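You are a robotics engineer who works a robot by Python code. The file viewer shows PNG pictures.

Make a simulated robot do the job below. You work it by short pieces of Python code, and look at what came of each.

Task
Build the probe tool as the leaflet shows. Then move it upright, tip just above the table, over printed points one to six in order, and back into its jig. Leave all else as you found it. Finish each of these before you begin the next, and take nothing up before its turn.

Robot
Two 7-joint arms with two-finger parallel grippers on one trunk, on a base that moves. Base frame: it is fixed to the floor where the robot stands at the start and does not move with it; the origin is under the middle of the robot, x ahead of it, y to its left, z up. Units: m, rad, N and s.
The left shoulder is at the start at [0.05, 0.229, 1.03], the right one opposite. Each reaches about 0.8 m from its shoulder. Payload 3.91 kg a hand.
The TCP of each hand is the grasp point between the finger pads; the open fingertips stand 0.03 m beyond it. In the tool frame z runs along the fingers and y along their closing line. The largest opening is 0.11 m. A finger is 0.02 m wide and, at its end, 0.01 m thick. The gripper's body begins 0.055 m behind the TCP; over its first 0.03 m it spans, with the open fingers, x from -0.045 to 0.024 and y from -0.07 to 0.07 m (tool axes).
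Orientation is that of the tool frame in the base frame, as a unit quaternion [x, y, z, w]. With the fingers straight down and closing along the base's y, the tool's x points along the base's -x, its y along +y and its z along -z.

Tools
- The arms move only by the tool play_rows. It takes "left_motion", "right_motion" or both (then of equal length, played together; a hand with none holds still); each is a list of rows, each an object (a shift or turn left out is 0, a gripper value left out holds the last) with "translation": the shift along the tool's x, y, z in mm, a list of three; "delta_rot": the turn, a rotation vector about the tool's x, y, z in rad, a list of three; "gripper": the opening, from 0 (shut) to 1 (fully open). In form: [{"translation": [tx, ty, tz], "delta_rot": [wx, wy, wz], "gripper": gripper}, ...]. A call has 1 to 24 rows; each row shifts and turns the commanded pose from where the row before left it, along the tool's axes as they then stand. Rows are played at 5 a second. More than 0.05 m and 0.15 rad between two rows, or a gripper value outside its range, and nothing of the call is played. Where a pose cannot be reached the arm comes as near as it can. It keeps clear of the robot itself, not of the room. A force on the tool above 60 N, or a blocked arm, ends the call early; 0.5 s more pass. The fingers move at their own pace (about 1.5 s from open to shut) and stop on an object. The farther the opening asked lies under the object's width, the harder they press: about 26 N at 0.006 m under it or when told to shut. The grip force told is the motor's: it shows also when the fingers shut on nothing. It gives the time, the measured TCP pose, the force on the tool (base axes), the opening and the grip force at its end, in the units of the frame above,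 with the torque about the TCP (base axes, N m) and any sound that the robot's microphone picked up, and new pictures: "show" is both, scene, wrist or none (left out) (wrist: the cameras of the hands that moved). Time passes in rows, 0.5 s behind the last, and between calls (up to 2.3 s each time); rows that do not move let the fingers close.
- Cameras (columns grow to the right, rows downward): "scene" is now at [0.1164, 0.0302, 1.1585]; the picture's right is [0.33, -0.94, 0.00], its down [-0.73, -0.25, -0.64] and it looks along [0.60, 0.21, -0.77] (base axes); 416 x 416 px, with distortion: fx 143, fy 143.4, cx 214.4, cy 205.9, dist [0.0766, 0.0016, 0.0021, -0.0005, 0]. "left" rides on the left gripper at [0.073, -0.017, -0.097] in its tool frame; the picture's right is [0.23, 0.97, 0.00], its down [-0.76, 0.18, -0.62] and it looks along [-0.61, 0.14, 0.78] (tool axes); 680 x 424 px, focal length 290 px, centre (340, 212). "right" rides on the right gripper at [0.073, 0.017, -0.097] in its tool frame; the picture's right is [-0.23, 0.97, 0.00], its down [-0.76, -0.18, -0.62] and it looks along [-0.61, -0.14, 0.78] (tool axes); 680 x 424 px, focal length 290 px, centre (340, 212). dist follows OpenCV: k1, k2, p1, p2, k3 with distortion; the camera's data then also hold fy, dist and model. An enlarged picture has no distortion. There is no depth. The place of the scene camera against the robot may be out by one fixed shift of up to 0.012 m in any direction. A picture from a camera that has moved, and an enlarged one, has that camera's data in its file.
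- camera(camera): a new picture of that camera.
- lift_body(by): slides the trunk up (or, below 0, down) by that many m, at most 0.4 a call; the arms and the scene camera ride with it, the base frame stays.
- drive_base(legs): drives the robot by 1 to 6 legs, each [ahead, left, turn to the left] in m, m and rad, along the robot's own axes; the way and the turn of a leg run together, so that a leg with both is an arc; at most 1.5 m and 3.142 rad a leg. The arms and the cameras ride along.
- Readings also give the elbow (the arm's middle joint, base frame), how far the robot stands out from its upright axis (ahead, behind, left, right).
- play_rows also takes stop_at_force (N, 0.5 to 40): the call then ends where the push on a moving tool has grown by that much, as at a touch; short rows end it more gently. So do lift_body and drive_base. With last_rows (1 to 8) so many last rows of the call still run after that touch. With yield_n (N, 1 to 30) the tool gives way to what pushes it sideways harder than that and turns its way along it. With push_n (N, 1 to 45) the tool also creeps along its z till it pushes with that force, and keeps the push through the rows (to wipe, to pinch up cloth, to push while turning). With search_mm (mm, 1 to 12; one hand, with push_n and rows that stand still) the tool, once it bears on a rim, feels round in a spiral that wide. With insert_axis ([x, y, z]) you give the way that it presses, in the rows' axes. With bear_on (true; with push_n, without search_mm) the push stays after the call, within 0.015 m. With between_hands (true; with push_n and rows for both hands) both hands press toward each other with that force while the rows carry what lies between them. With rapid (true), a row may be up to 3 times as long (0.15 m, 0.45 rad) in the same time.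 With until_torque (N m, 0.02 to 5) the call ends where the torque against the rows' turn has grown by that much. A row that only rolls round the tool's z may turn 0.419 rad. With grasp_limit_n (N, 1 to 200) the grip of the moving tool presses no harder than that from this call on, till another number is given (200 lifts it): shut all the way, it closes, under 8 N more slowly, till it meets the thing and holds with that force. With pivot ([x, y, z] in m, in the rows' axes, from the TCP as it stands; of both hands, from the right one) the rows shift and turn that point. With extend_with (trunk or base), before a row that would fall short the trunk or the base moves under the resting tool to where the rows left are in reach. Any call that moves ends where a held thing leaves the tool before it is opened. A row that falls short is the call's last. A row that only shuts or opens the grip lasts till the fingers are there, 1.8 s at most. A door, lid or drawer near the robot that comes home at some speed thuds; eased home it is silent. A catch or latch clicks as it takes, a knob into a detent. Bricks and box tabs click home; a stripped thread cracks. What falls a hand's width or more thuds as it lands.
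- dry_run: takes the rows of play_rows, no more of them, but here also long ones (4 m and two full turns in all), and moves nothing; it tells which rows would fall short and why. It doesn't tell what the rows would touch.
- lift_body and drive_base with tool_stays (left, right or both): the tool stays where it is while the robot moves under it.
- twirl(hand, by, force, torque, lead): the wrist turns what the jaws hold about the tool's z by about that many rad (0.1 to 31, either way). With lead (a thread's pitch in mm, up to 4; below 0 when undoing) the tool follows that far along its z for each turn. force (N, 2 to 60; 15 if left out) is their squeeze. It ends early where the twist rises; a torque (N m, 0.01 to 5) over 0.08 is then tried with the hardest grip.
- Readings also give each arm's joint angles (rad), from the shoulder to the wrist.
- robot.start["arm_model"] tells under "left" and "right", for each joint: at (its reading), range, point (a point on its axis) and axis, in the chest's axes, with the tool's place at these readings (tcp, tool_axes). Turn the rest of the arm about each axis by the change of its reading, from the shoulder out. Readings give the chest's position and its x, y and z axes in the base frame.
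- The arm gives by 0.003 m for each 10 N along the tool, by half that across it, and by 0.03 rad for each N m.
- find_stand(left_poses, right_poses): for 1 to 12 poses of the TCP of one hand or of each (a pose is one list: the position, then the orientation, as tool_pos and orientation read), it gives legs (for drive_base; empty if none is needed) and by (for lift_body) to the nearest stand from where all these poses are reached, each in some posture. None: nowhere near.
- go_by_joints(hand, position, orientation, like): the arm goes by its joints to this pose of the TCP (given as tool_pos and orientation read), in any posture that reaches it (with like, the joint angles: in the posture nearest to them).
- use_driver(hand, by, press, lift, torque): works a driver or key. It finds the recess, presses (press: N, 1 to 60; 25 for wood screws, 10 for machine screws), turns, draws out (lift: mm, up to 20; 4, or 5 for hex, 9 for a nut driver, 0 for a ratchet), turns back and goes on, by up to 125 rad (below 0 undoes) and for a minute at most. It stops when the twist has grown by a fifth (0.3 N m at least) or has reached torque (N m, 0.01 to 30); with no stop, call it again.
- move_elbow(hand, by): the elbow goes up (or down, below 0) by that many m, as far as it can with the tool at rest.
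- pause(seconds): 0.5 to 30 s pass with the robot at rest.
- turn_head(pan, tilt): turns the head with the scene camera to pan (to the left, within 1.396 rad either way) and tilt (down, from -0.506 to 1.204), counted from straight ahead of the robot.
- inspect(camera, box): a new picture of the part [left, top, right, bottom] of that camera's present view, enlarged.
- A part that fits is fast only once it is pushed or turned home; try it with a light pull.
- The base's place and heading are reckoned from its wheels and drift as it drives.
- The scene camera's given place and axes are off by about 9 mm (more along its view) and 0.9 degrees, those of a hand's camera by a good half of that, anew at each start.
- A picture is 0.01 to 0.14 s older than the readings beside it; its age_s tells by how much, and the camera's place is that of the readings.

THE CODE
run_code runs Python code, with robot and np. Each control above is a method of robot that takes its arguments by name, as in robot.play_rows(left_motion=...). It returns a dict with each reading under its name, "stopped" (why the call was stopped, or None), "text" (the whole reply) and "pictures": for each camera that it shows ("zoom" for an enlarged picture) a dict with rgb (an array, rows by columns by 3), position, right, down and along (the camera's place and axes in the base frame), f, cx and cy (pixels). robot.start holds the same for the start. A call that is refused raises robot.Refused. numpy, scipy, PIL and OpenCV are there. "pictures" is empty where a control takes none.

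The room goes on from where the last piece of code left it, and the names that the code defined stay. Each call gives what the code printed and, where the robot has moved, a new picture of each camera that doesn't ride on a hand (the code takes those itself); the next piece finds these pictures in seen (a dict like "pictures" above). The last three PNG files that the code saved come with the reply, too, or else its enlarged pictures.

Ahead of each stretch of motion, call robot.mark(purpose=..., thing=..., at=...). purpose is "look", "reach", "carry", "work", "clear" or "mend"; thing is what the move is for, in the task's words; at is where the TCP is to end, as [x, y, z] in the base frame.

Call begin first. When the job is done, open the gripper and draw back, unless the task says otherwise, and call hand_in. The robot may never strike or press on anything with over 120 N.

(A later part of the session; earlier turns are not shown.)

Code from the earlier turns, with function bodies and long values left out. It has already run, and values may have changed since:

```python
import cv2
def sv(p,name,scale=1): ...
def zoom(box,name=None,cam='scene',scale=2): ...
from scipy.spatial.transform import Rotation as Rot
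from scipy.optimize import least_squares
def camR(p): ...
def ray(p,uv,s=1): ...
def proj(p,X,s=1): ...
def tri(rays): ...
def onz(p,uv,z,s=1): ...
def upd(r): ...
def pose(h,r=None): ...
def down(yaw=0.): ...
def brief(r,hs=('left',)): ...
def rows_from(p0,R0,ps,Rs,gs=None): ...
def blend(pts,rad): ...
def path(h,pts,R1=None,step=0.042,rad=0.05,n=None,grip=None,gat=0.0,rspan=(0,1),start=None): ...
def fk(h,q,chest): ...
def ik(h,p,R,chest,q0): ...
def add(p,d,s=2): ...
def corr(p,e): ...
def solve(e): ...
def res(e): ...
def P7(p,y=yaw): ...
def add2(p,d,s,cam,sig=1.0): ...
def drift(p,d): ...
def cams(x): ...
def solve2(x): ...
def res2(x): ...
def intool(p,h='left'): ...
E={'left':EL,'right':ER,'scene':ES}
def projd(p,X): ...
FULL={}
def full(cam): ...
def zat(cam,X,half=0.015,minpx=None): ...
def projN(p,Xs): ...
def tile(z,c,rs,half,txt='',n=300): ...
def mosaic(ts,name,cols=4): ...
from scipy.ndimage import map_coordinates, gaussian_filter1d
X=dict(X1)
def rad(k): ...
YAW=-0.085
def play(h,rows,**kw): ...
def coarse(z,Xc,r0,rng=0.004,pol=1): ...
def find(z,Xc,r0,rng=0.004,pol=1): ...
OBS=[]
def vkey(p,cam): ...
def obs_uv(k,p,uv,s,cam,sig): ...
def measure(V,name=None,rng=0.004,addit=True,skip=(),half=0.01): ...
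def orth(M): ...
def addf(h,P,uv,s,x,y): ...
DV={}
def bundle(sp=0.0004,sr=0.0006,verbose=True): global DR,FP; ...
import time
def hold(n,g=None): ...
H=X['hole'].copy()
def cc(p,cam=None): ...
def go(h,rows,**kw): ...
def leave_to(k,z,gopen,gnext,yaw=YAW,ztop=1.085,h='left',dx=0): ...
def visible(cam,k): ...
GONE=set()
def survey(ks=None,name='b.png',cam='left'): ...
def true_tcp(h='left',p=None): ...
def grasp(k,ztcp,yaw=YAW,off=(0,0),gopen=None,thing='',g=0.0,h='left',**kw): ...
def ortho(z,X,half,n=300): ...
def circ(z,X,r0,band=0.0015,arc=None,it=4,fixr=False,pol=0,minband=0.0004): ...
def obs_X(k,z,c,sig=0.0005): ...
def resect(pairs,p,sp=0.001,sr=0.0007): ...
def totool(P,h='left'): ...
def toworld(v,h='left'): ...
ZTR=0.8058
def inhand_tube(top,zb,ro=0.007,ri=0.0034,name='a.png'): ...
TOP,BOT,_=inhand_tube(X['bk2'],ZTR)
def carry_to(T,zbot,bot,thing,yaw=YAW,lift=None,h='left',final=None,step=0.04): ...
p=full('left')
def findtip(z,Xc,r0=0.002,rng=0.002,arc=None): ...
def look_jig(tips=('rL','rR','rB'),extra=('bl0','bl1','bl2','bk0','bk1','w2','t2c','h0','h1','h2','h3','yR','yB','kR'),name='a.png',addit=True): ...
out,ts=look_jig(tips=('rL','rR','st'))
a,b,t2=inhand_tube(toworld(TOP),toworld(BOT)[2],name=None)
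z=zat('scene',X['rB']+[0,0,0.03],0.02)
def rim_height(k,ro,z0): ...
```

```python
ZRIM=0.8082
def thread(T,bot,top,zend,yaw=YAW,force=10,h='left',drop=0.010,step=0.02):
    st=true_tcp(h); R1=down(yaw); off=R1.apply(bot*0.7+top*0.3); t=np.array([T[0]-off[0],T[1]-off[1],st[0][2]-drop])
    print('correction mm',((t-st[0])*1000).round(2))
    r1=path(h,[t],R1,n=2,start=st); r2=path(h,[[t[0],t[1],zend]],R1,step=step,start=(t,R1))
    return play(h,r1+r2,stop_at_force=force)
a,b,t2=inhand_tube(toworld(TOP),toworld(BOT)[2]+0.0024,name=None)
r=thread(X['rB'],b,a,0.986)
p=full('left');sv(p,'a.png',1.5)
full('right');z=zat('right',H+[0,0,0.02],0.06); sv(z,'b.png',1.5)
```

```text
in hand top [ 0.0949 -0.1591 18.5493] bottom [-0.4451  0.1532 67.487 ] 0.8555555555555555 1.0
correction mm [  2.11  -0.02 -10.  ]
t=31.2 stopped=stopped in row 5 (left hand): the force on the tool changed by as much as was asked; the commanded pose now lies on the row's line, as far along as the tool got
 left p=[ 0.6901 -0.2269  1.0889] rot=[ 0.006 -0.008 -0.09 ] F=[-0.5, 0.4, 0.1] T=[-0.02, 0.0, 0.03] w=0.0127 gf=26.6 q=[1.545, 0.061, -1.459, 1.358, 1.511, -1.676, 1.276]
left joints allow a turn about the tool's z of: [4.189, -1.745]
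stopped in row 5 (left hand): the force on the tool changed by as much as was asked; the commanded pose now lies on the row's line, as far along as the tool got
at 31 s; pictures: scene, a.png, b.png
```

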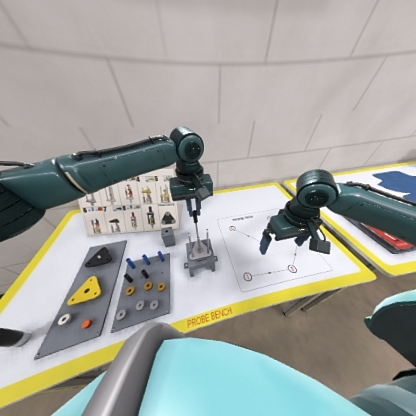

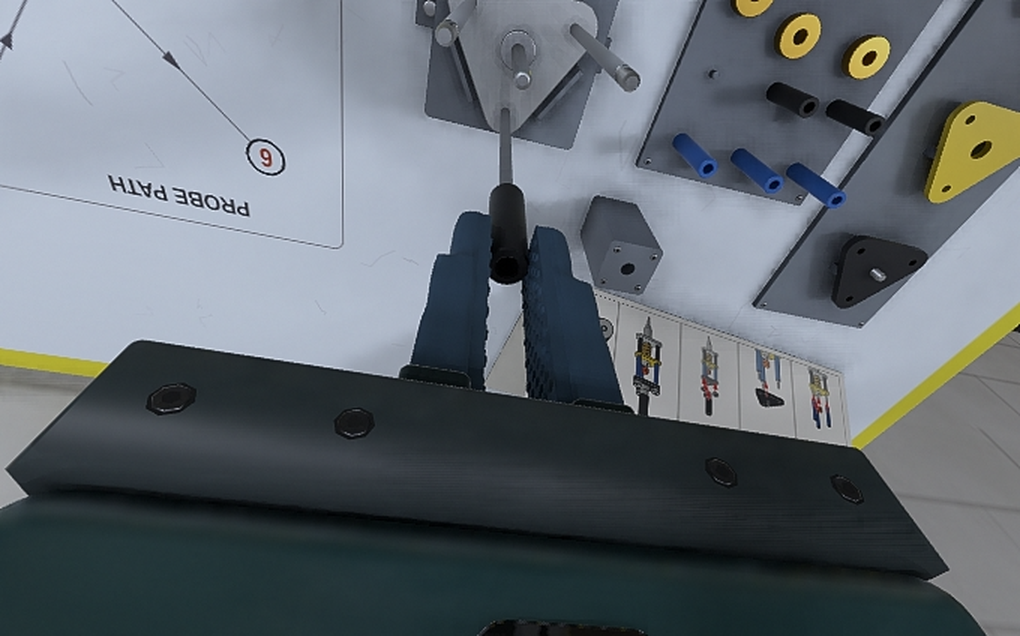

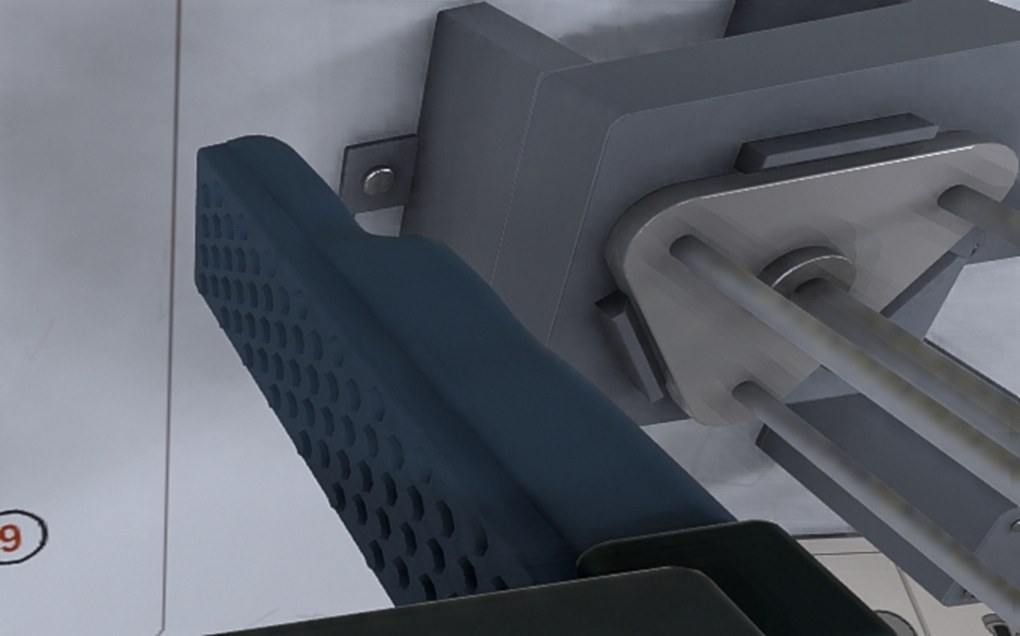

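```python
out,ts=look_jig(tips=('rL','rR','st'),addit=False)
a,b,t2=inhand_tube(toworld(a),toworld(b)[2],name=None); mosaic(ts+t2,'a.png',5)
t,Rt=true_tcp(); print(t,(Rt*down().inv()).as_rotvec(),'top',toworld(a),'bot',toworld(b),X['rB'])
z=zat('left',X['rB']+[0,0,0.0],0.025); sv(z,'b.png',1.5)
full('scene');z=zat('scene',X['rB']+[0,0,0.0],0.02); sv(z,'c.png',2)
```

```text
resect ['bl0', 'bl1', 'bl2', 'bk0', 'bk1', 't2c', 'h0', 'h1', 'h2', 'h3', 'yR', 'yB', 'kR'] (array([ 0.35,  0.15, -0.58, -0.06, -0.15,  0.68]), np.float64(0.9))
resect (array([-0.42,  0.09, -1.86, -0.18,  0.94,  0.16]), np.float64(6.7))
rL seen - model [-0.55 -0.19  0.  ]
rR seen - model [ 0.34 -0.15  0.  ]
st seen - model [-0.53  0.28  0.  ]
in hand top [-0.4191 -0.001  18.5543] bottom [ 0.1954 -0.0476 67.4808] 0.9111111111111111 1.0
[ 0.6897 -0.2275  1.0879] [ 0.0027 -0.0088 -0.0921] top [ 0.6903 -0.2275  1.0694] bot [ 0.6902 -0.2274  1.0205] [ 0.6893 -0.2283  1.0335]
at 31 s; pictures: a.png, b.png, c.png
```

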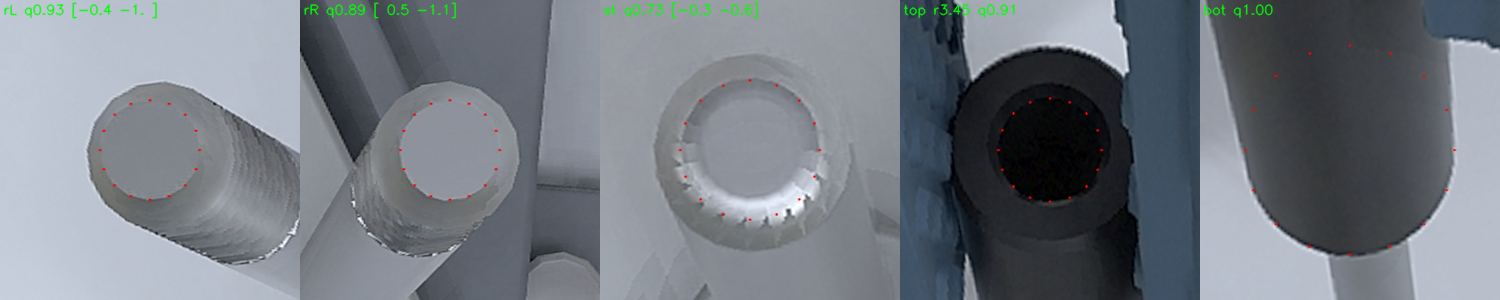

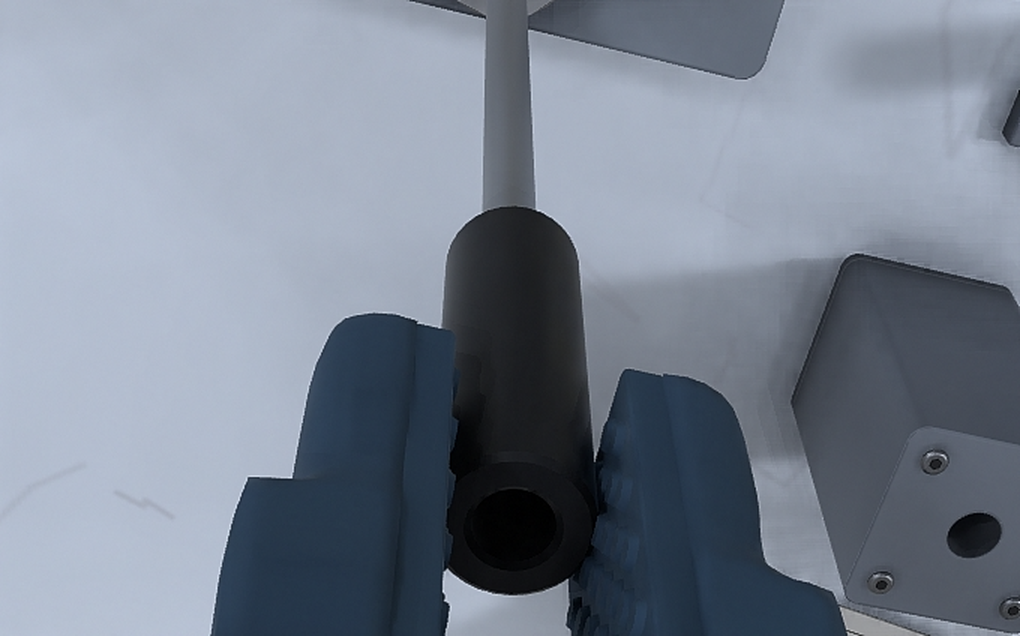

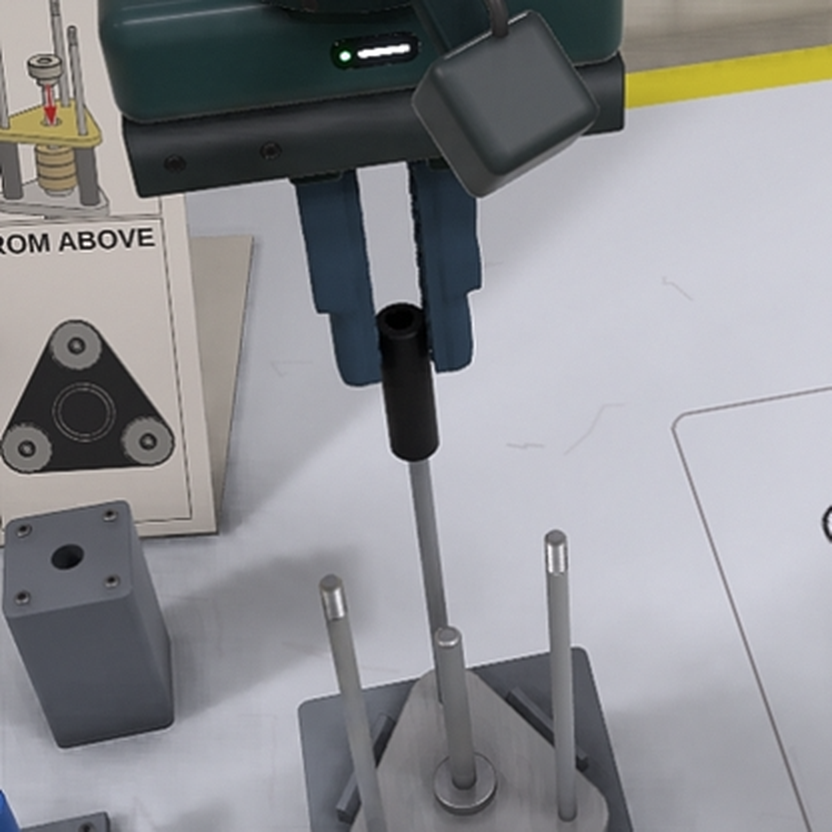

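```python
CR={'left':Rot.from_rotvec([0.0033,-0.002,0])*down(-0.0906),'right':down(-0.074)}
def playc(h,rows,**kw):
    r=upd(robot.play_rows(**{h+'_motion':rows},**kw)); n=len(rows)
    if r['stopped'] and 'in row' in r['stopped']: n=int(r['stopped'].split('in row')[1].split()[0].strip(':,'))
    for row in rows[:n]: CR[h]=CR[h]*Rot.from_rotvec(row.get('delta_rot',[0,0,0]))
    p,R=pose(h); ex=[l for l in r['text'].split('\n') if not l.startswith(('time','left_','right_','trunk travel','robot x','stands out','chest ','head pan','left joints','right joints'))]
    print(f"t={r['time']} {h} p={p} rot={(R*down().inv()).as_rotvec()} err={((R*CR[h].inv()).as_rotvec()*1000).round(0)} F={r[h+'_force']} T={r[h+'_wrist_torque']} w={r[h+'_grip_width']} gf={r[h+'_gripper_force']} q={np.round(r[h+'_joint angles'],2)}",*ex,sep='\n  ')
    return r
play=playc
st=(true_tcp()[0],CR['left'])
rows=path('left',[st[0]+[-0.0004,-0.0003,-0.02],[st[0][0]-0.0004,st[0][1]-0.0003,0.986]],down(-0.087),step=0.02,start=st,rad=0.005)
r=play('left',rows,stop_at_force=15)
p=full('left');sv(p,'a.png',1.5)
```

```text
t=35.8 left p=[ 0.6886 -0.2267  0.9874] rot=[-0.004 -0.002 -0.082] err=[-4. -2.  5.] F=[0.9, -0.4, 0.0] T=[0.01, 0.04, 0.0] w=0.0127 gf=25.7 q=[ 1.38  0.06 -1.57  1.33  1.39 -1.52  1.26]
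at 36 s; pictures: scene, a.png
```

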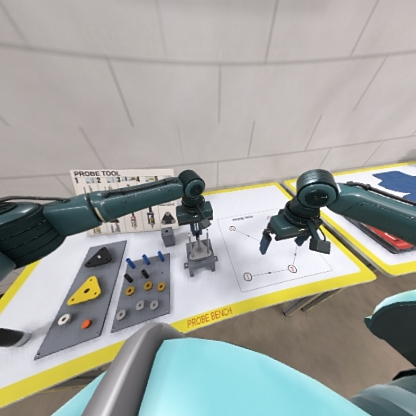

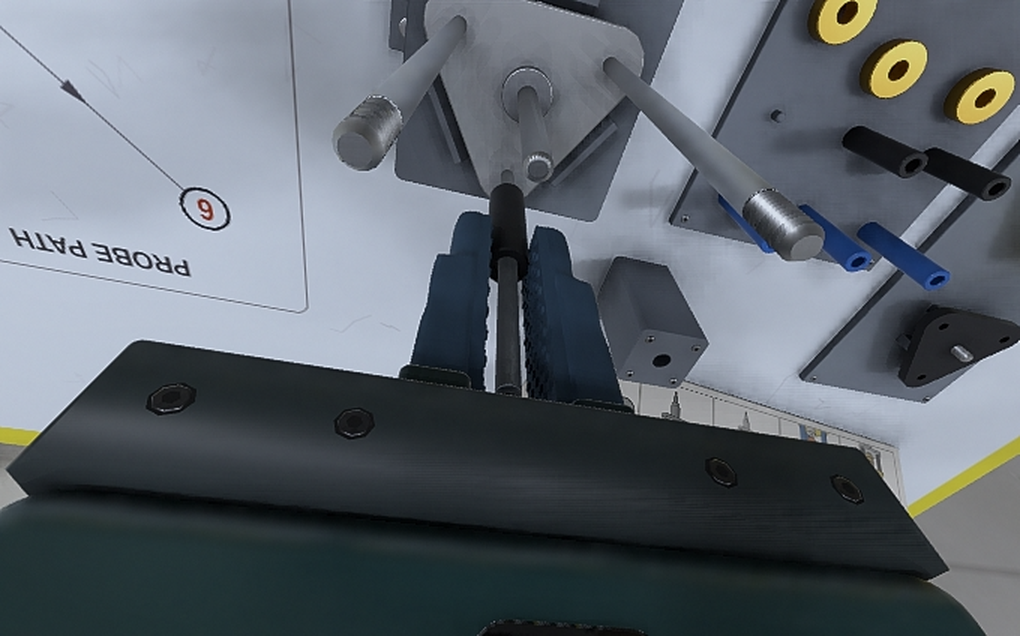

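```python
def leave_to(k,z,gopen,gnext,yaw=YAW,ztop=1.10,h='left',off=(0,0),thing='',pre=None):
    p0=pose(h)[0]; t=np.array([X[k][0]+off[0],X[k][1]+off[1],z]); d=(t-p0)*[1,1,0]; L_=np.linalg.norm(d); d/=L_
    top=np.array([p0[0],p0[1],ztop+0.02]); mid=p0*[1,1,0]+d*0.125+[0,0,ztop]
    pts=[top,mid,t+[0,0,0.06],t] if L_>0.2 else [top,np.array([t[0],t[1],ztop+0.01]),t]
    rows=(hold(1,gopen) if gopen is not None else [])+path(h,pts,down(yaw),step=0.042,rad=[0.035,0.06,0.04],grip=gnext,gat=0.35,rspan=(0.3,0.85),start=(p0,CR[h]))
    robot.mark(purpose='clear',thing=thing,at=t.round(4).tolist())
    return go(h,rows)
def locate(skip=(),name='b.png',extra=None):
    full('left'); ks=['bk0','bk1','bk2','bl0','bl1','bl2','w0','w1','w2','t2a','t2b','t2c','t2d','t1a','t1b','t1c','t1d','yL','yR','yB','kL','kR','kB','h0','h1','h2','h3','bush']
    V={k:zat('left',X[k],0.011) for k in ks if k not in GONE and k not in skip and visible('left',k)}
    m=measure(V,name,rng=0.003,addit=False); good={k:v for k,v in m.items() if v[2]>0.85 and abs(v[1]-rad(k))<0.0004}
    for k,v in good.items(): obs_X(k,V[k],v[0])
    print(list(good),resect([(X[k],v[0],0.0008) for k,v in good.items()],FULL['left'])); t,R=true_tcp(); print('true',t,(R*down().inv()).as_rotvec())
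def grasp(k,ztcp,yaw=YAW,off=(0,0),gopen=None,thing='',g=0.0,h='left',**kw):
    st=(true_tcp(h)[0],CR[h]); t=np.array([X[k][0]+off[0],X[k][1]+off[1],ztcp])
    rows=path(h,[t+[0,0,min(0.022,(st[0][2]-ztcp)*0.6)],t],down(yaw),step=0.02,rad=0.012,start=st,grip=gopen,rspan=(0,0.6))+hold(1,g)
    robot.mark(purpose='reach',thing=thing,at=t.round(4).tolist())
    return play(h,rows,**kw)
def carry_to(T,zbot,bot,thing,yaw=YAW,lift=None,h='left',final=None,step=0.04,over=0.035):
    st=(true_tcp(h)[0],CR[h]); R1=down(yaw); t=np.array([T[0],T[1],zbot])-R1.apply(bot); p0=st[0]
    d=(t-p0)*[1,1,0]; L_=np.linalg.norm(d); d/=L_
    zl=lift if lift is not None else p0[2]+0.09
    pts=[[p0[0],p0[1],zl],t-d*min(0.11,L_*0.8)+[0,0,over*0.7],t+[0,0,over],t]
    rows=path(h,pts,R1,step=step,rad=[0.03,0.05,0.02],start=st,rspan=(0.15,0.8))
    robot.mark(purpose='carry',thing=thing,at=[round(t[0],4),round(t[1],4),final or round(t[2],4)])
    return go(h,rows)
def thread(T,bot,top,zend,yaw=YAW,force=15,h='left',drop=0.008,step=0.02,gain=1.0):
    t0,Rt=true_tcp(h); c=t0+Rt.apply(bot*0.8+top*0.2); d=np.array([(T[0]-c[0])*gain,(T[1]-c[1])*gain,-drop]); t=t0+d
    print('correction mm',(d*1000).round(2))
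    r1=path(h,[t],CR[h],n=2,start=(t0,CR[h])); r2=path(h,[[t[0],t[1],zend]],CR[h],step=step,start=(t,CR[h]))
    return play(h,r1+r2,stop_at_force=force)
r=leave_to('bk1',0.915,0.2,0.28,thing='black spacer')
locate()
full('scene');z=zat('scene',H+[0,0,0.05],0.07); sv(z,'c.png',2)
```

```text
t=39.6 left p=[ 0.6642 -0.0141  0.9118] rot=[-0.004 -0.002 -0.084] err=[-4. -2.  1.] F=[0.2, -0.6, 0.0] T=[0.0, -0.03, 0.01] w=0.031 gf=0.2 q=[ 1.2   0.72 -1.59  1.81  1.23 -1.38  1.12]
['bk0', 'bk1', 'bl1', 'bl2', 'w1', 't2c', 'yL', 'yR', 'yB'] (array([ 0.6 ,  0.24,  0.6 , -0.26,  0.05,  0.06]), np.float64(2.1))
true [ 0.6641 -0.0139  0.9129] [-0.0054 -0.0011 -0.085 ]
at 40 s; pictures: scene, b.png, c.png
```

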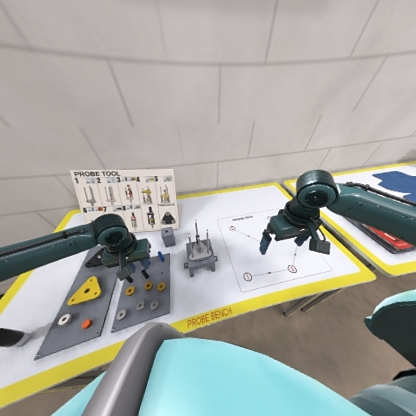

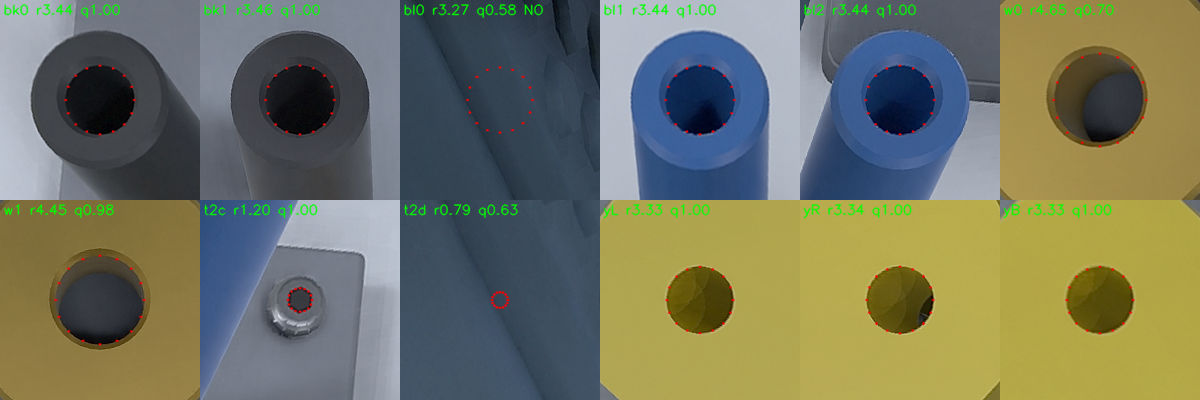

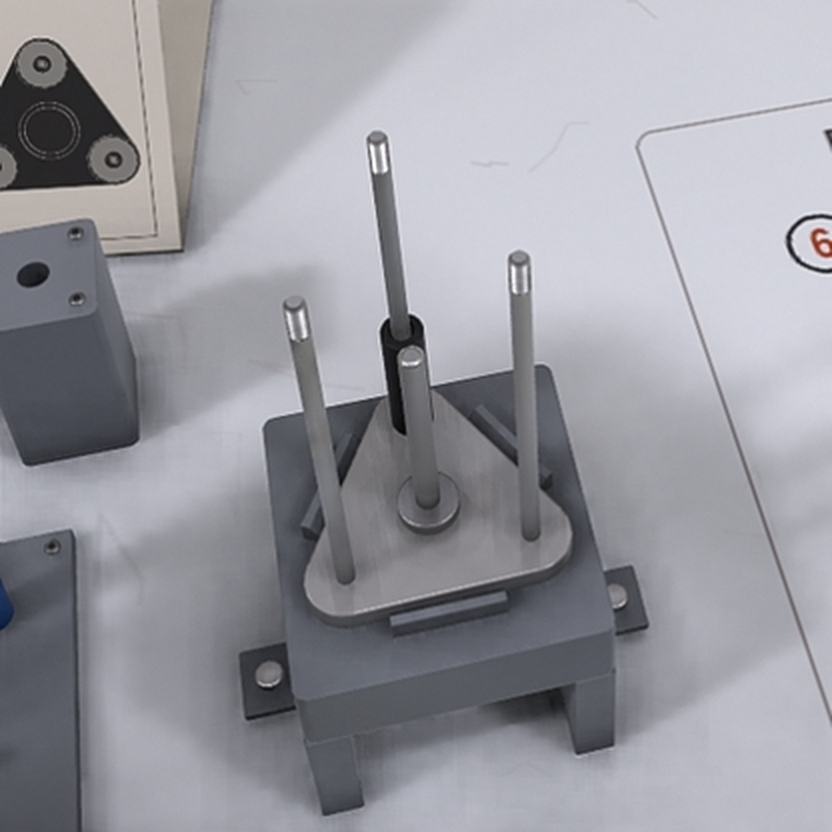

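```python
CR['left']=Rot.from_rotvec([-0.003,-0.0015,0.001])*CR['left']
def look_jig(tips=('rL','rR','rB'),extra=('bl0','bl1','bl2','bk0','bk1','t2b','t2c','t2d','t1b','t1c','h0','h1','h2','h3','yR','yB','yL','kR','kB')):
    full('left'); V={k:zat('left',X[k],0.011) for k in extra if k not in GONE and visible('left',k)}
    m=measure(V,None,rng=0.003,addit=False); good={k:v for k,v in m.items() if v[2]>0.85 and abs(v[1]-rad(k))<0.0004}
    print('resect',list(good),resect([(X[k],v[0],0.0008) for k,v in good.items()],FULL['left']))
    ts=[];out={}
    for k in tips:
        if not visible('left',k): continue
        z=zat('left',X[k],0.008); r0=0.0028 if k=='st' else 0.002; c,rr,e,q=findtip(z,X[k],r0); out[k]=(c,q)
        ts.append(tile(z,c,[rr],0.006,f'{k} q{q:.2f} {((c-X[k])[:2]*1000).round(1)}',n=260)); print(k,round(q,2),'seen - model',((c-X[k])*1000).round(2))
    t,R=true_tcp(); print('true',t,(R*down().inv()).as_rotvec())
    return out,ts
def inhand_tube(top,zb,ro=0.007,ri=0.0034,name=None):
    z=zat('left',(np.array(top)+[top[0],top[1],zb])/2,0.03)
    c1,r1,e,q1=find(z,top,ri,0.002)
    c2,r2,e,q2=circ(z,[c1[0],c1[1],zb],ro,band=0.002,arc=(np.pi-1.05,np.pi+1.05),fixr=True)
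    ts=[tile(z,c1,[r1],ro+0.003,f'top r{r1*1000:.2f} q{q1:.2f}',n=260),tile(z,c2,[r2],ro+0.003,f'bot q{q2:.2f}',n=260)]
    if name: mosaic(ts,name)
    a,b=totool(c1),totool(c2); print('in hand top',a*1000,'bottom',b*1000,q1,q2); return a,b,ts
def spacer_to(k,rod,thing,ztcp,hover=0.026):
    global TOP,BOT,OUT
    r=grasp(k,ztcp,thing=thing)
    assert 0.011<r['left_grip_width']<0.0145
    GONE.add(k); locate(name=None); TOP,BOT,t1=inhand_tube(X[k],ZRIM)
    r=carry_to(X[rod],X[rod][2]+hover,BOT,thing,final=0.986)
    OUT,ts=look_jig(); TOP,BOT,t2=inhand_tube(toworld(TOP),toworld(BOT)[2]); mosaic(ts+t2,'a.png',5)
    print('bottom - model rod',(toworld(BOT)-X[rod])*1000)
spacer_to('bk1','rR','black spacer',0.8745)
```

```text
t=41.2 left p=[ 0.6667 -0.0165  0.8746] rot=[ 0.006 -0.002 -0.084] err=[ 6. -2.  1.] F=[-0.1, -0.1, 0.0] T=[0.04, 0.02, 0.0] w=0.013 gf=25.7 q=[ 1.15  0.67 -1.64  1.74  1.18 -1.31  1.12]
['bk0', 'w1', 't2c', 'yR', 'yB'] (array([0.19, 0.13, 0.59, 0.73, 0.41, 0.02]), np.float64(1.7))
true [ 0.666  -0.0162  0.8745] [ 0.0045 -0.002  -0.0834]
in hand top [ 0.9024 -0.1436 17.3754] bottom [ 0.8825  0.0124 66.3311] 0.8888888888888888 1.0
t=44.2 left p=[ 0.6382 -0.2531  1.1235] rot=[ 0.006 -0.002 -0.082] err=[ 6. -2.  3.] F=[-0.5, -0.7, 0.2] T=[0.02, 0.0, 0.01] w=0.013 gf=25.9 q=[ 1.65  0.01 -1.47  1.46  1.63 -1.68  1.45]
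resect ['bl0', 'bl1', 'bl2', 'bk0', 't2c', 't2d', 't1b', 'h0', 'h1', 'h2', 'h3', 'yR', 'yB', 'yL', 'kR'] (array([ 0.27,  0.01,  0.27, -0.65,  0.99, -0.72]), np.float64(2.8))
rL 0.77 seen - model [-1.38 -0.48  0.  ]
rR 0.82 seen - model [-0.53 -0.62  0.  ]
rB 0.56 seen - model [-0.38 -1.84  0.  ]
true [ 0.6377 -0.2539  1.1238] [ 0.0027 -0.0041 -0.0837]
in hand top [ 0.8649 -0.1366 17.3756] bottom [ 0.9854  0.0622 66.3308] 0.9666666666666667 0.9857142857142858
bottom - model rod [ 1.1269 -0.427  23.9492]
at 44 s; pictures: scene, a.png
```

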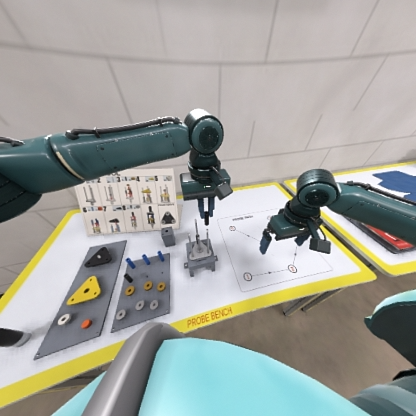

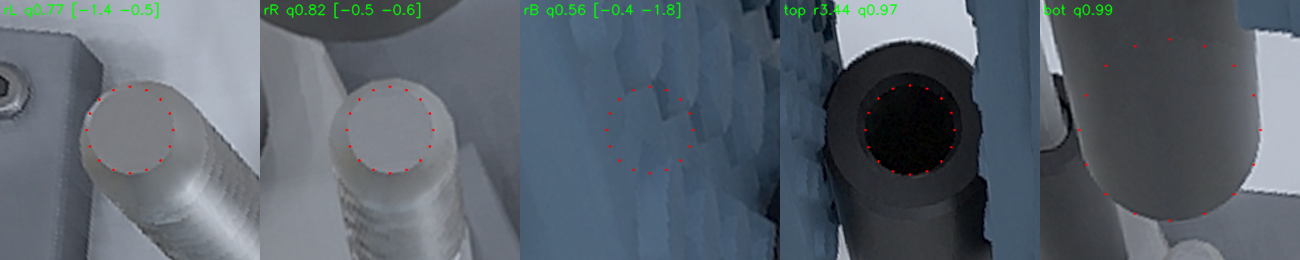

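```python
full('left'); V={k:zat('left',X[k],0.011) for k in ['bl0', 'bl1', 'bl2', 'bk0', 't2c', 't2d', 't1b', 'h0', 'h1', 'h2', 'h3', 'yR', 'yB', 'yL', 'kR']}
m=measure(V,None,rng=0.002,addit=True)
t=time.time();bundle(sp=0.0008,sr=0.0007);print(time.time()-t)
OUT,ts=look_jig(tips=('rL','rR')); print(np.linalg.norm(OUT['rL'][0]-OUT['rR'][0]),X['rR'],X['bk0'])
TOP,BOT,t2=inhand_tube(toworld(TOP),toworld(BOT)[2]); print((toworld(BOT)-OUT['rR'][0])*1000)
```

```text
rms 0.4997249991048263 E {'left': array([-3.5538, 11.3856,  2.369 , -0.7966,  2.5941,  0.3488]), 'right': array([-5.2668,  4.6233, -4.7722,  0.1894, -0.7649,  1.3533]), 'scene': array([ 4.8971,  6.5232, -3.1126,  6.1504, -4.0769,  1.9606])} FP [0.0098 0.03   0.0009]
left [ 0.5859 -0.0824  0.9727] [ 0.0724 -0.0158 -0.9602  0.7433  1.3407 -0.1088]
left [ 0.613  -0.2387  1.2201] [ 0.046  -0.2631 -0.4991  0.3946 -0.7474  0.5809]
left [ 0.6151 -0.239   1.1838] [-0.  0.  0.  0.  0.  0.]
left [ 0.5904 -0.0243  1.0095] [ 0.7556  0.2376  0.6949 -0.443  -0.3366  0.0962]
left [ 0.5912 -0.028   0.971 ] [-0.2909  0.0291  0.6179  0.4874  0.1322  0.1716]
left [ 0.5641 -0.2661  1.2209] [ 0.0505  0.0379  0.7044 -0.4575  0.8163 -0.7818]
bad []
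1.9351019859313965
resect ['bl0', 'bl1', 'bl2', 'bk0', 't2c', 't2d', 't1b', 'h0', 'h1', 'h2', 'h3', 'yR', 'yB', 'yL'] (array([-0.04,  0.03,  0.45, -0.55,  0.84, -0.69]), np.float64(1.1))
rL 0.78 seen - model [-1.33 -0.33  0.  ]
rR 0.83 seen - model [-0.48 -0.46  0.  ]
true [ 0.6378 -0.2541  1.1238] [ 0.0024 -0.0041 -0.0835]
0.05904877192636985 [ 0.6359 -0.2535  1.0336] [0.6699 0.0394 0.8571]
in hand top [ 0.8608 -0.1593 17.3755] bottom [ 0.9944  0.0742 66.3308] 0.9333333333333333 0.9857142857142858
[ 1.6692  0.1986 23.9511]
at 44 s; pictures: 325_zoom.png, 326_zoom.png, 327_zoom.png
```

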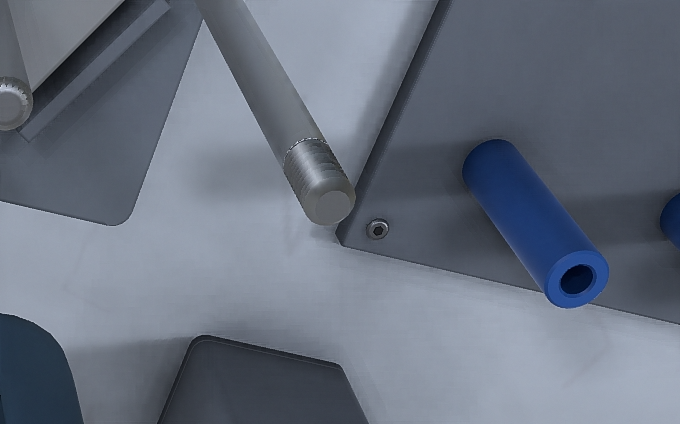

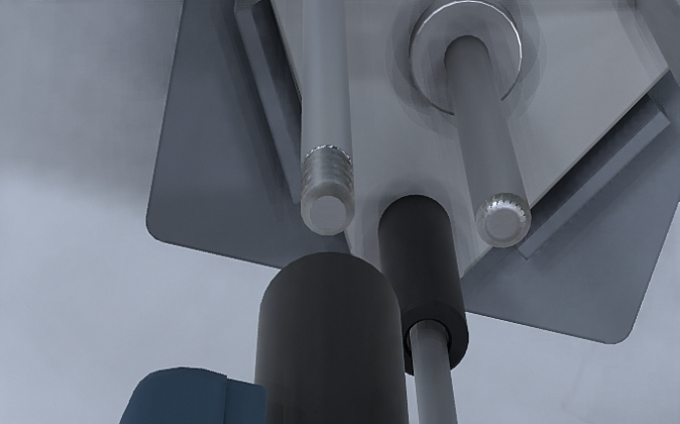

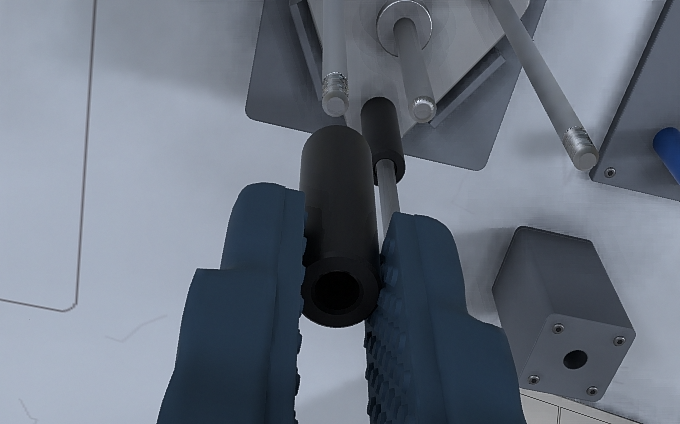

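```python
r=thread(OUT['rR'][0],BOT,TOP,0.986)
p=full('left');sv(p,'a.png',1.5)
```

```text
correction mm [-1.65 -0.13 -8.  ]
t=46.9 left p=[ 0.6363 -0.2542  1.0873] rot=[ 0.006 -0.002 -0.082] err=[ 6. -2.  3.] F=[-0.1, -0.4, -0.8] T=[0.03, 0.01, -0.01] w=0.013 gf=25.9 q=[ 1.58  0.01 -1.51  1.48  1.57 -1.64  1.46]
  stopped in row 6 (left hand): the force on the tool changed by as much as was asked; the commanded pose now lies on the row's line, as far along as the tool got
at 47 s; pictures: scene, a.png
```

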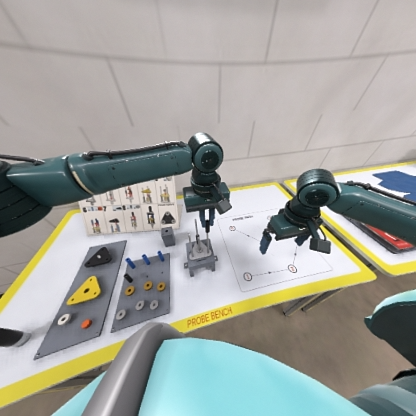

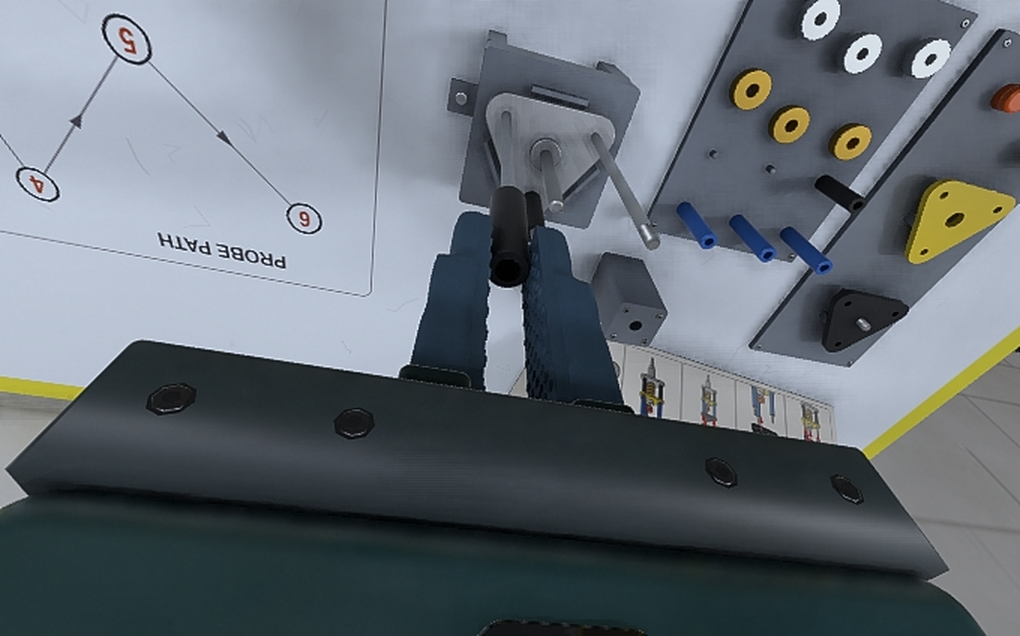

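```python
OUT,ts=look_jig(tips=('rL',)); a,b,t2=inhand_tube(toworld(TOP),toworld(BOT)[2]); mosaic(ts+t2,'a.png',5)
print('bottom',toworld(b),'rod',X['rR']+[-0.00048,-0.00046,0])
full('scene');z=zat('scene',X['rR'],0.02); sv(z,'c.png',2)
```

```text
resect ['bl0', 'bl1', 'bl2', 'bk0', 't2c', 't2d', 't1c', 'h0', 'h1', 'h2', 'h3', 'yR', 'yB', 'kR', 'kB'] (array([ 0.42,  0.46, -0.35, -0.94, -0.49, -0.56]), np.float64(0.9))
rL 0.89 seen - model [-0.95 -0.37  0.  ]
true [ 0.6359 -0.2548  1.0871] [ 0.0028 -0.0025 -0.083 ]
in hand top [-0.628   0.204  17.3802] bottom [-0.27    0.6031 66.3354] 0.9 0.8857142857142857
bottom [ 0.6364 -0.2541  1.0207] rod [ 0.6354 -0.254   1.0336]
at 47 s; pictures: a.png, c.png
```

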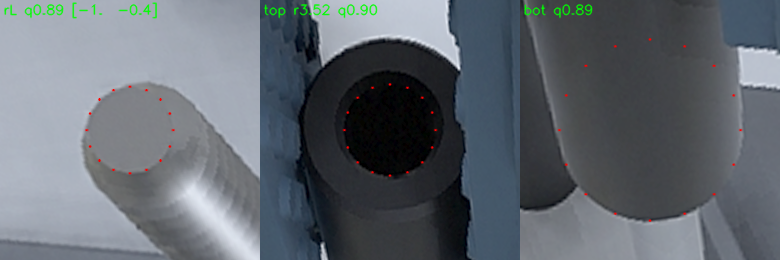

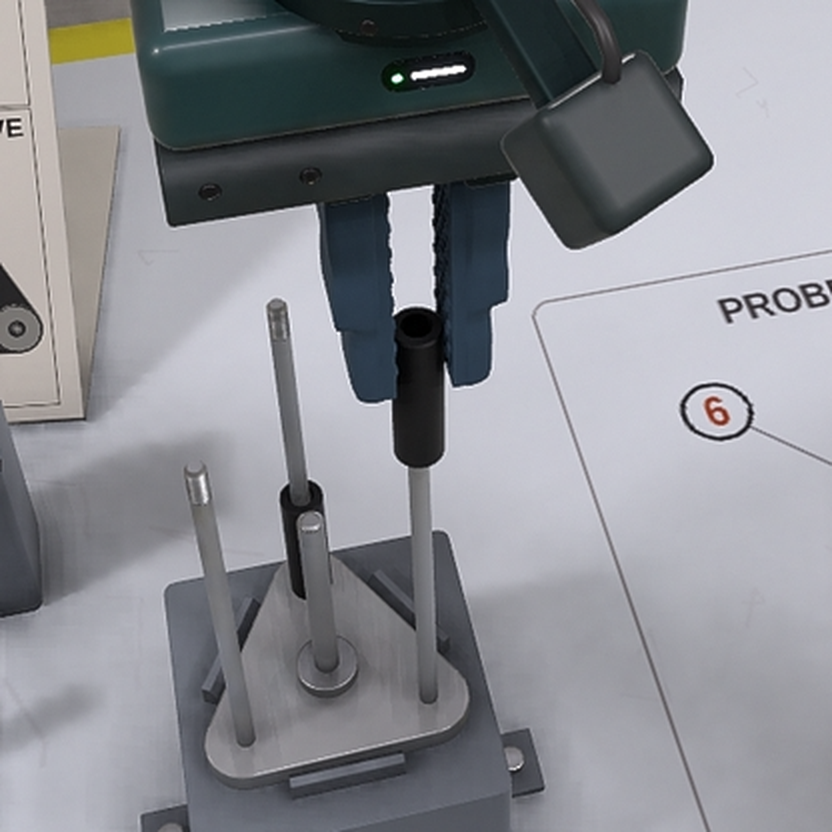

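```python
st=(true_tcp()[0],CR['left'])
rows=path('left',[[st[0][0],st[0][1],0.986]],CR['left'],step=0.02,start=st)
r=play('left',rows,stop_at_force=8)
p=full('left');sv(p,'a.png',1.5)
```

```text
t=48.0 left p=[ 0.6358 -0.2539  1.0852] rot=[ 0.006 -0.002 -0.084] err=[ 6. -2.  1.] F=[-0.3, -0.2, 0.1] T=[-0.02, 0.0, 0.02] w=0.013 gf=25.7 q=[ 1.58  0.01 -1.51  1.48  1.57 -1.64  1.46]
  stopped in row 2 (left hand): the force on the tool changed by as much as was asked; the commanded pose now lies on the row's line, as far along as the tool got
at 48 s; pictures: scene, a.png
```

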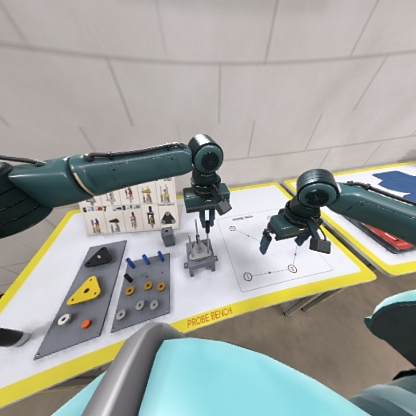

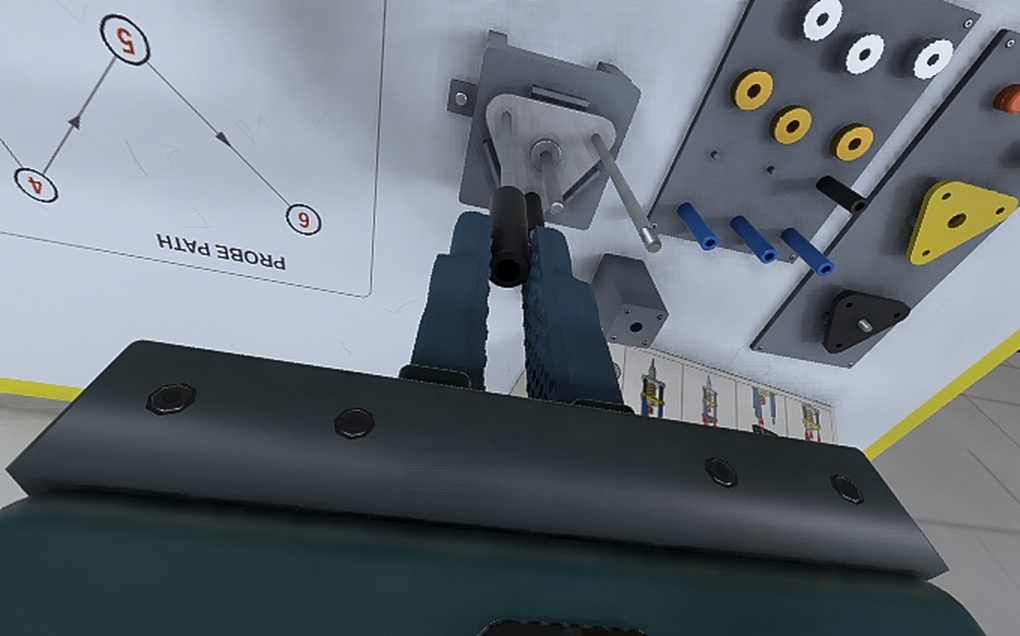

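```python
OUT,ts=look_jig(tips=('rL',)); a,b,t2=inhand_tube(toworld(TOP)+[0,0,0.0025],toworld(BOT)[2]+0.0025)
B=toworld(b); print('bottom',B,'top',toworld(a))
z=zat('left',B,0.012); sv(z,'a.png',2)
def rodline(z,P0,zs,r0=0.003):
    """lateral offset (mm, to the left of the view) of a vertical cylinder near P0, at heights zs"""
    p=cc(z); im=cv2.GaussianBlur(z['rgb'].astype(np.float32),(0,0),0.8); out=[]
    d=np.array(P0[:2])-p['position'][:2]; d/=np.linalg.norm(d); nrm=np.array([-d[1],d[0],0]); t=np.linspace(-r0-.002,r0+.002,401)
    for zz in zs:
        pr=0
        for dz in np.linspace(-0.001,0.001,5):
            uv=projN(p,np.array([P0[0],P0[1],zz+dz])+t[:,None]*nrm); pr=pr+np.stack([map_coordinates(im[...,k],[uv[:,1],uv[:,0]],order=1,mode='nearest') for k in range(3)],-1)
        g=np.linalg.norm(gaussian_filter1d(pr,3,axis=0,order=1),axis=1); l=t[:150][g[:150].argmax()]; r_=t[-150:][g[-150:].argmax()]
        out.append(((l+r_)/2*1000,(r_-l)*500))
    return np.round(out,2).tolist(),nrm.round(2)
z=zat('left',B,0.025)
print('left rod',rodline(z,B,[0.99,0.98,0.97]),'tube',rodline(z,B,[1.024,1.028],0.007))
full('scene');z=zat('scene',B,0.01); sv(z,'c.png',2)
print('scene rod',rodline(z,B,[1.005,0.995,0.985]),'tube',rodline(z,B,[1.024,1.028,1.034],0.007))
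z=zat('left',X['rL']-[0,0,0.008],0.012); sv(z,'b.png',2)
```

```text
resect ['bl0', 'bl1', 'bl2', 'bk0', 't2c', 't2d', 'h0', 'h1', 'h2', 'h3', 'yR', 'yB', 'kR', 'kB'] (array([ 0.01, -0.11, -0.36,  0.58, -1.06, -0.28]), np.float64(0.5))
rL 0.9 seen - model [-0.74 -0.51  0.  ]
true [ 0.6361 -0.2549  1.0848] [ 0.0033 -0.0019 -0.0835]
in hand top [ 0.9153 -0.1585 14.8754] bottom [ 0.6916  0.276  63.832 ] 0.9 0.8714285714285714
bottom [ 0.6355 -0.2543  1.021 ] top [ 0.6352 -0.2549  1.0699]
left rod ([[0.25, 3.0], [0.11, 3.09], [-0.51, 3.71]], array([-0.17,  0.99,  0.  ])) tube ([[-0.02, 7.09], [-0.02, 7.04]], array([-0.17,  0.99,  0.  ]))
scene rod ([[0.34, 2.96], [0.54, 3.04], [0.49, 2.86]], array([0.25, 0.97, 0.  ])) tube ([[0.07, 6.91], [-0.05, 6.88], [-0.18, 6.84]], array([0.25, 0.97, 0.  ]))
at 48 s; pictures: a.png, c.png, b.png
```

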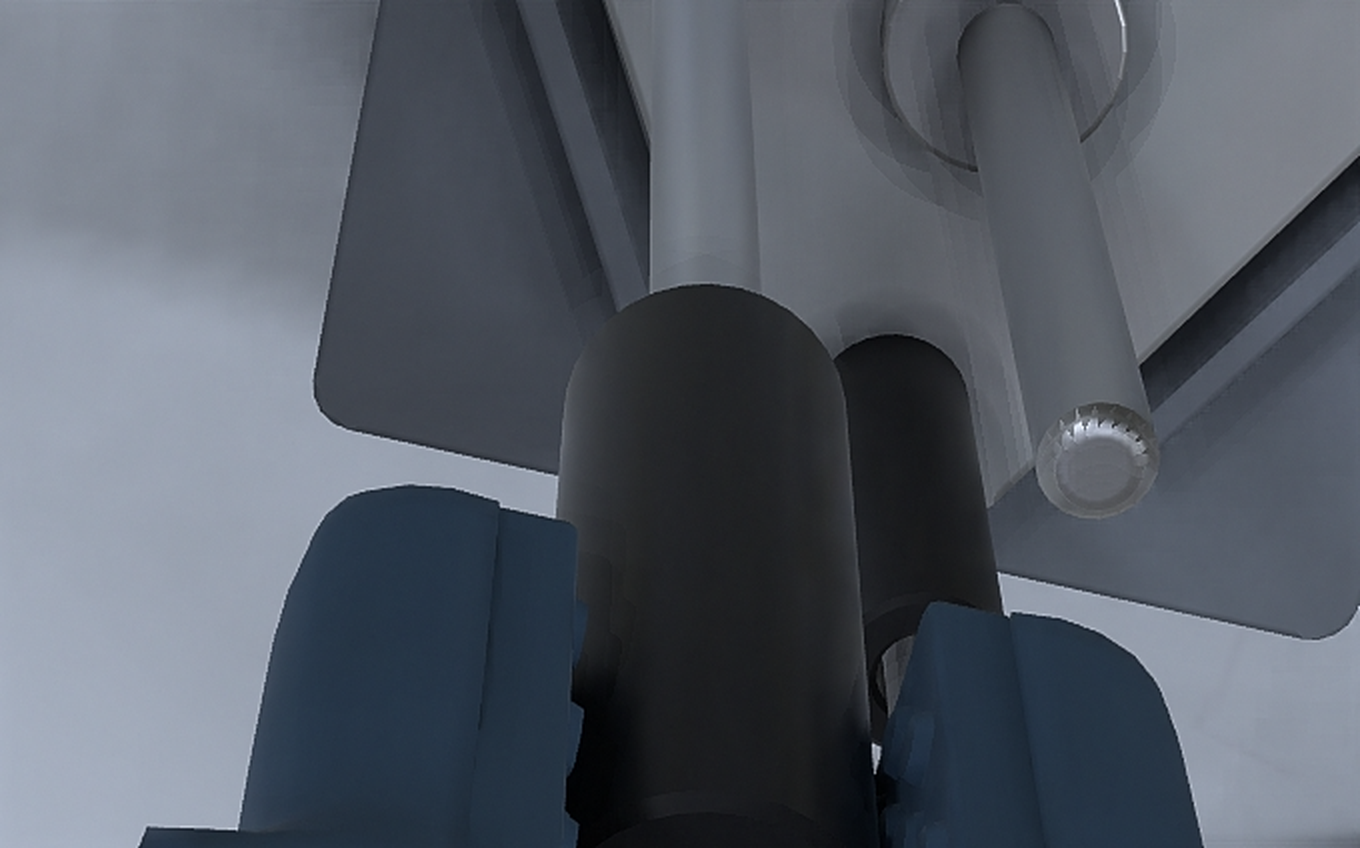

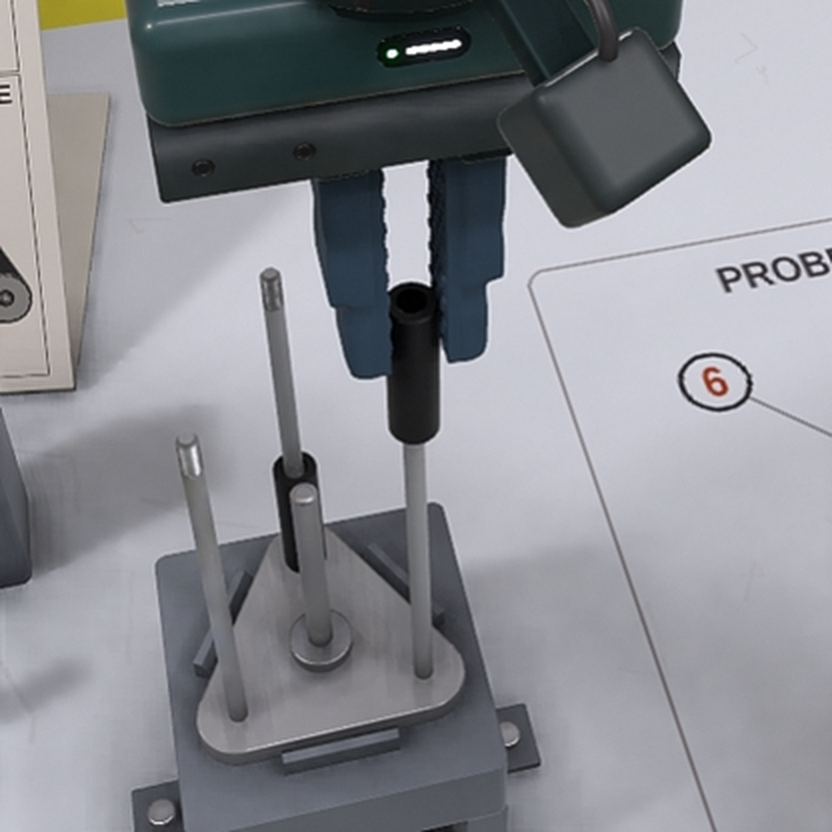

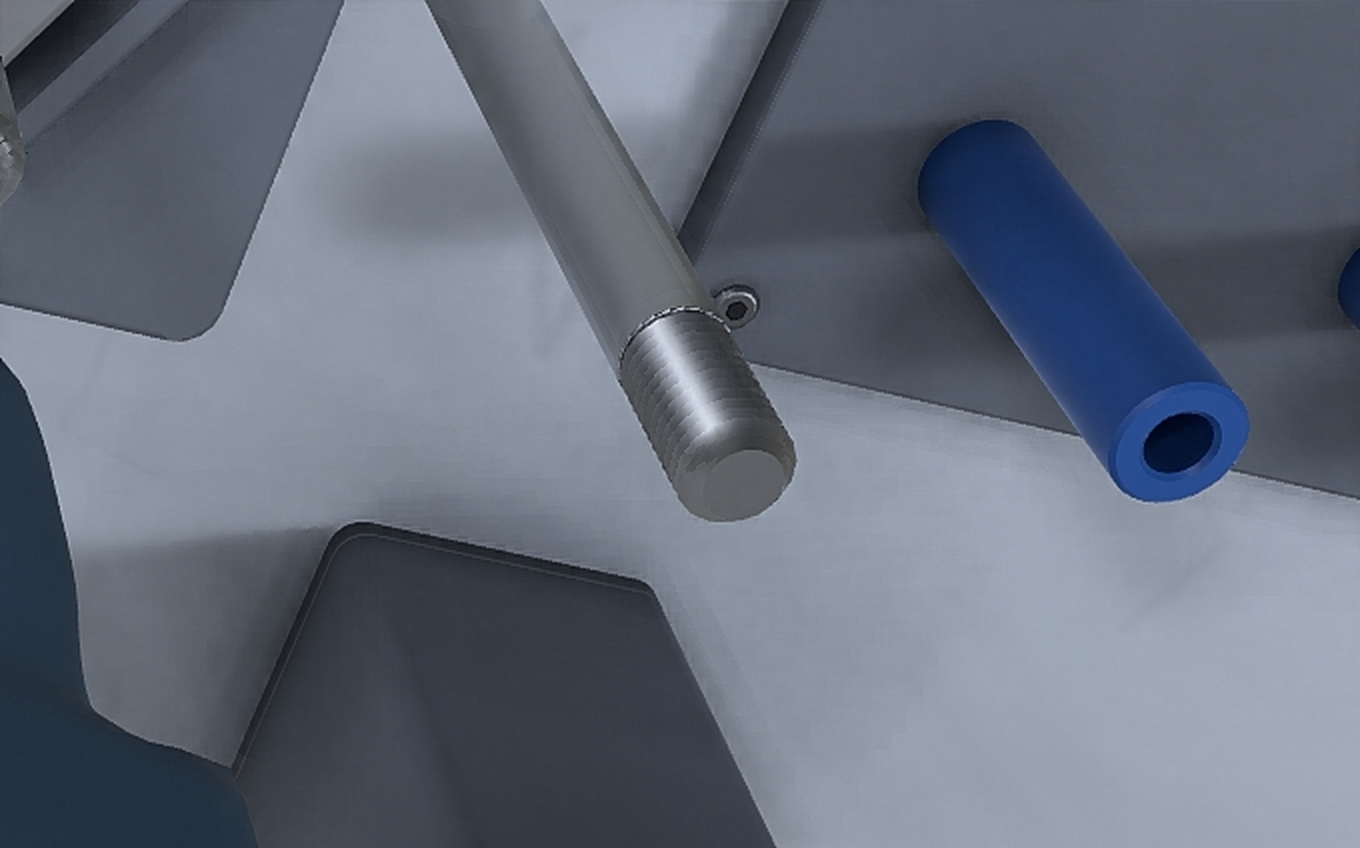

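```python
robot.mark(purpose='carry',thing='black spacer',at=[0.636,-0.254,0.986])
r=play('left',hold(10),push_n=8,search_mm=2)
p=full('left');sv(p,'a.png',1.5)
```

```text
t=60.1 left p=[ 0.6371 -0.2539  1.005 ] rot=[ 0.006 -0.002 -0.082] err=[ 6. -2.  3.] F=[-0.4, -0.2, -0.7] T=[0.0, 0.03, 0.05] w=0.013 gf=26.0 q=[ 1.44  0.01 -1.61  1.46  1.44 -1.52  1.45]
at 60 s; pictures: scene, a.png
```

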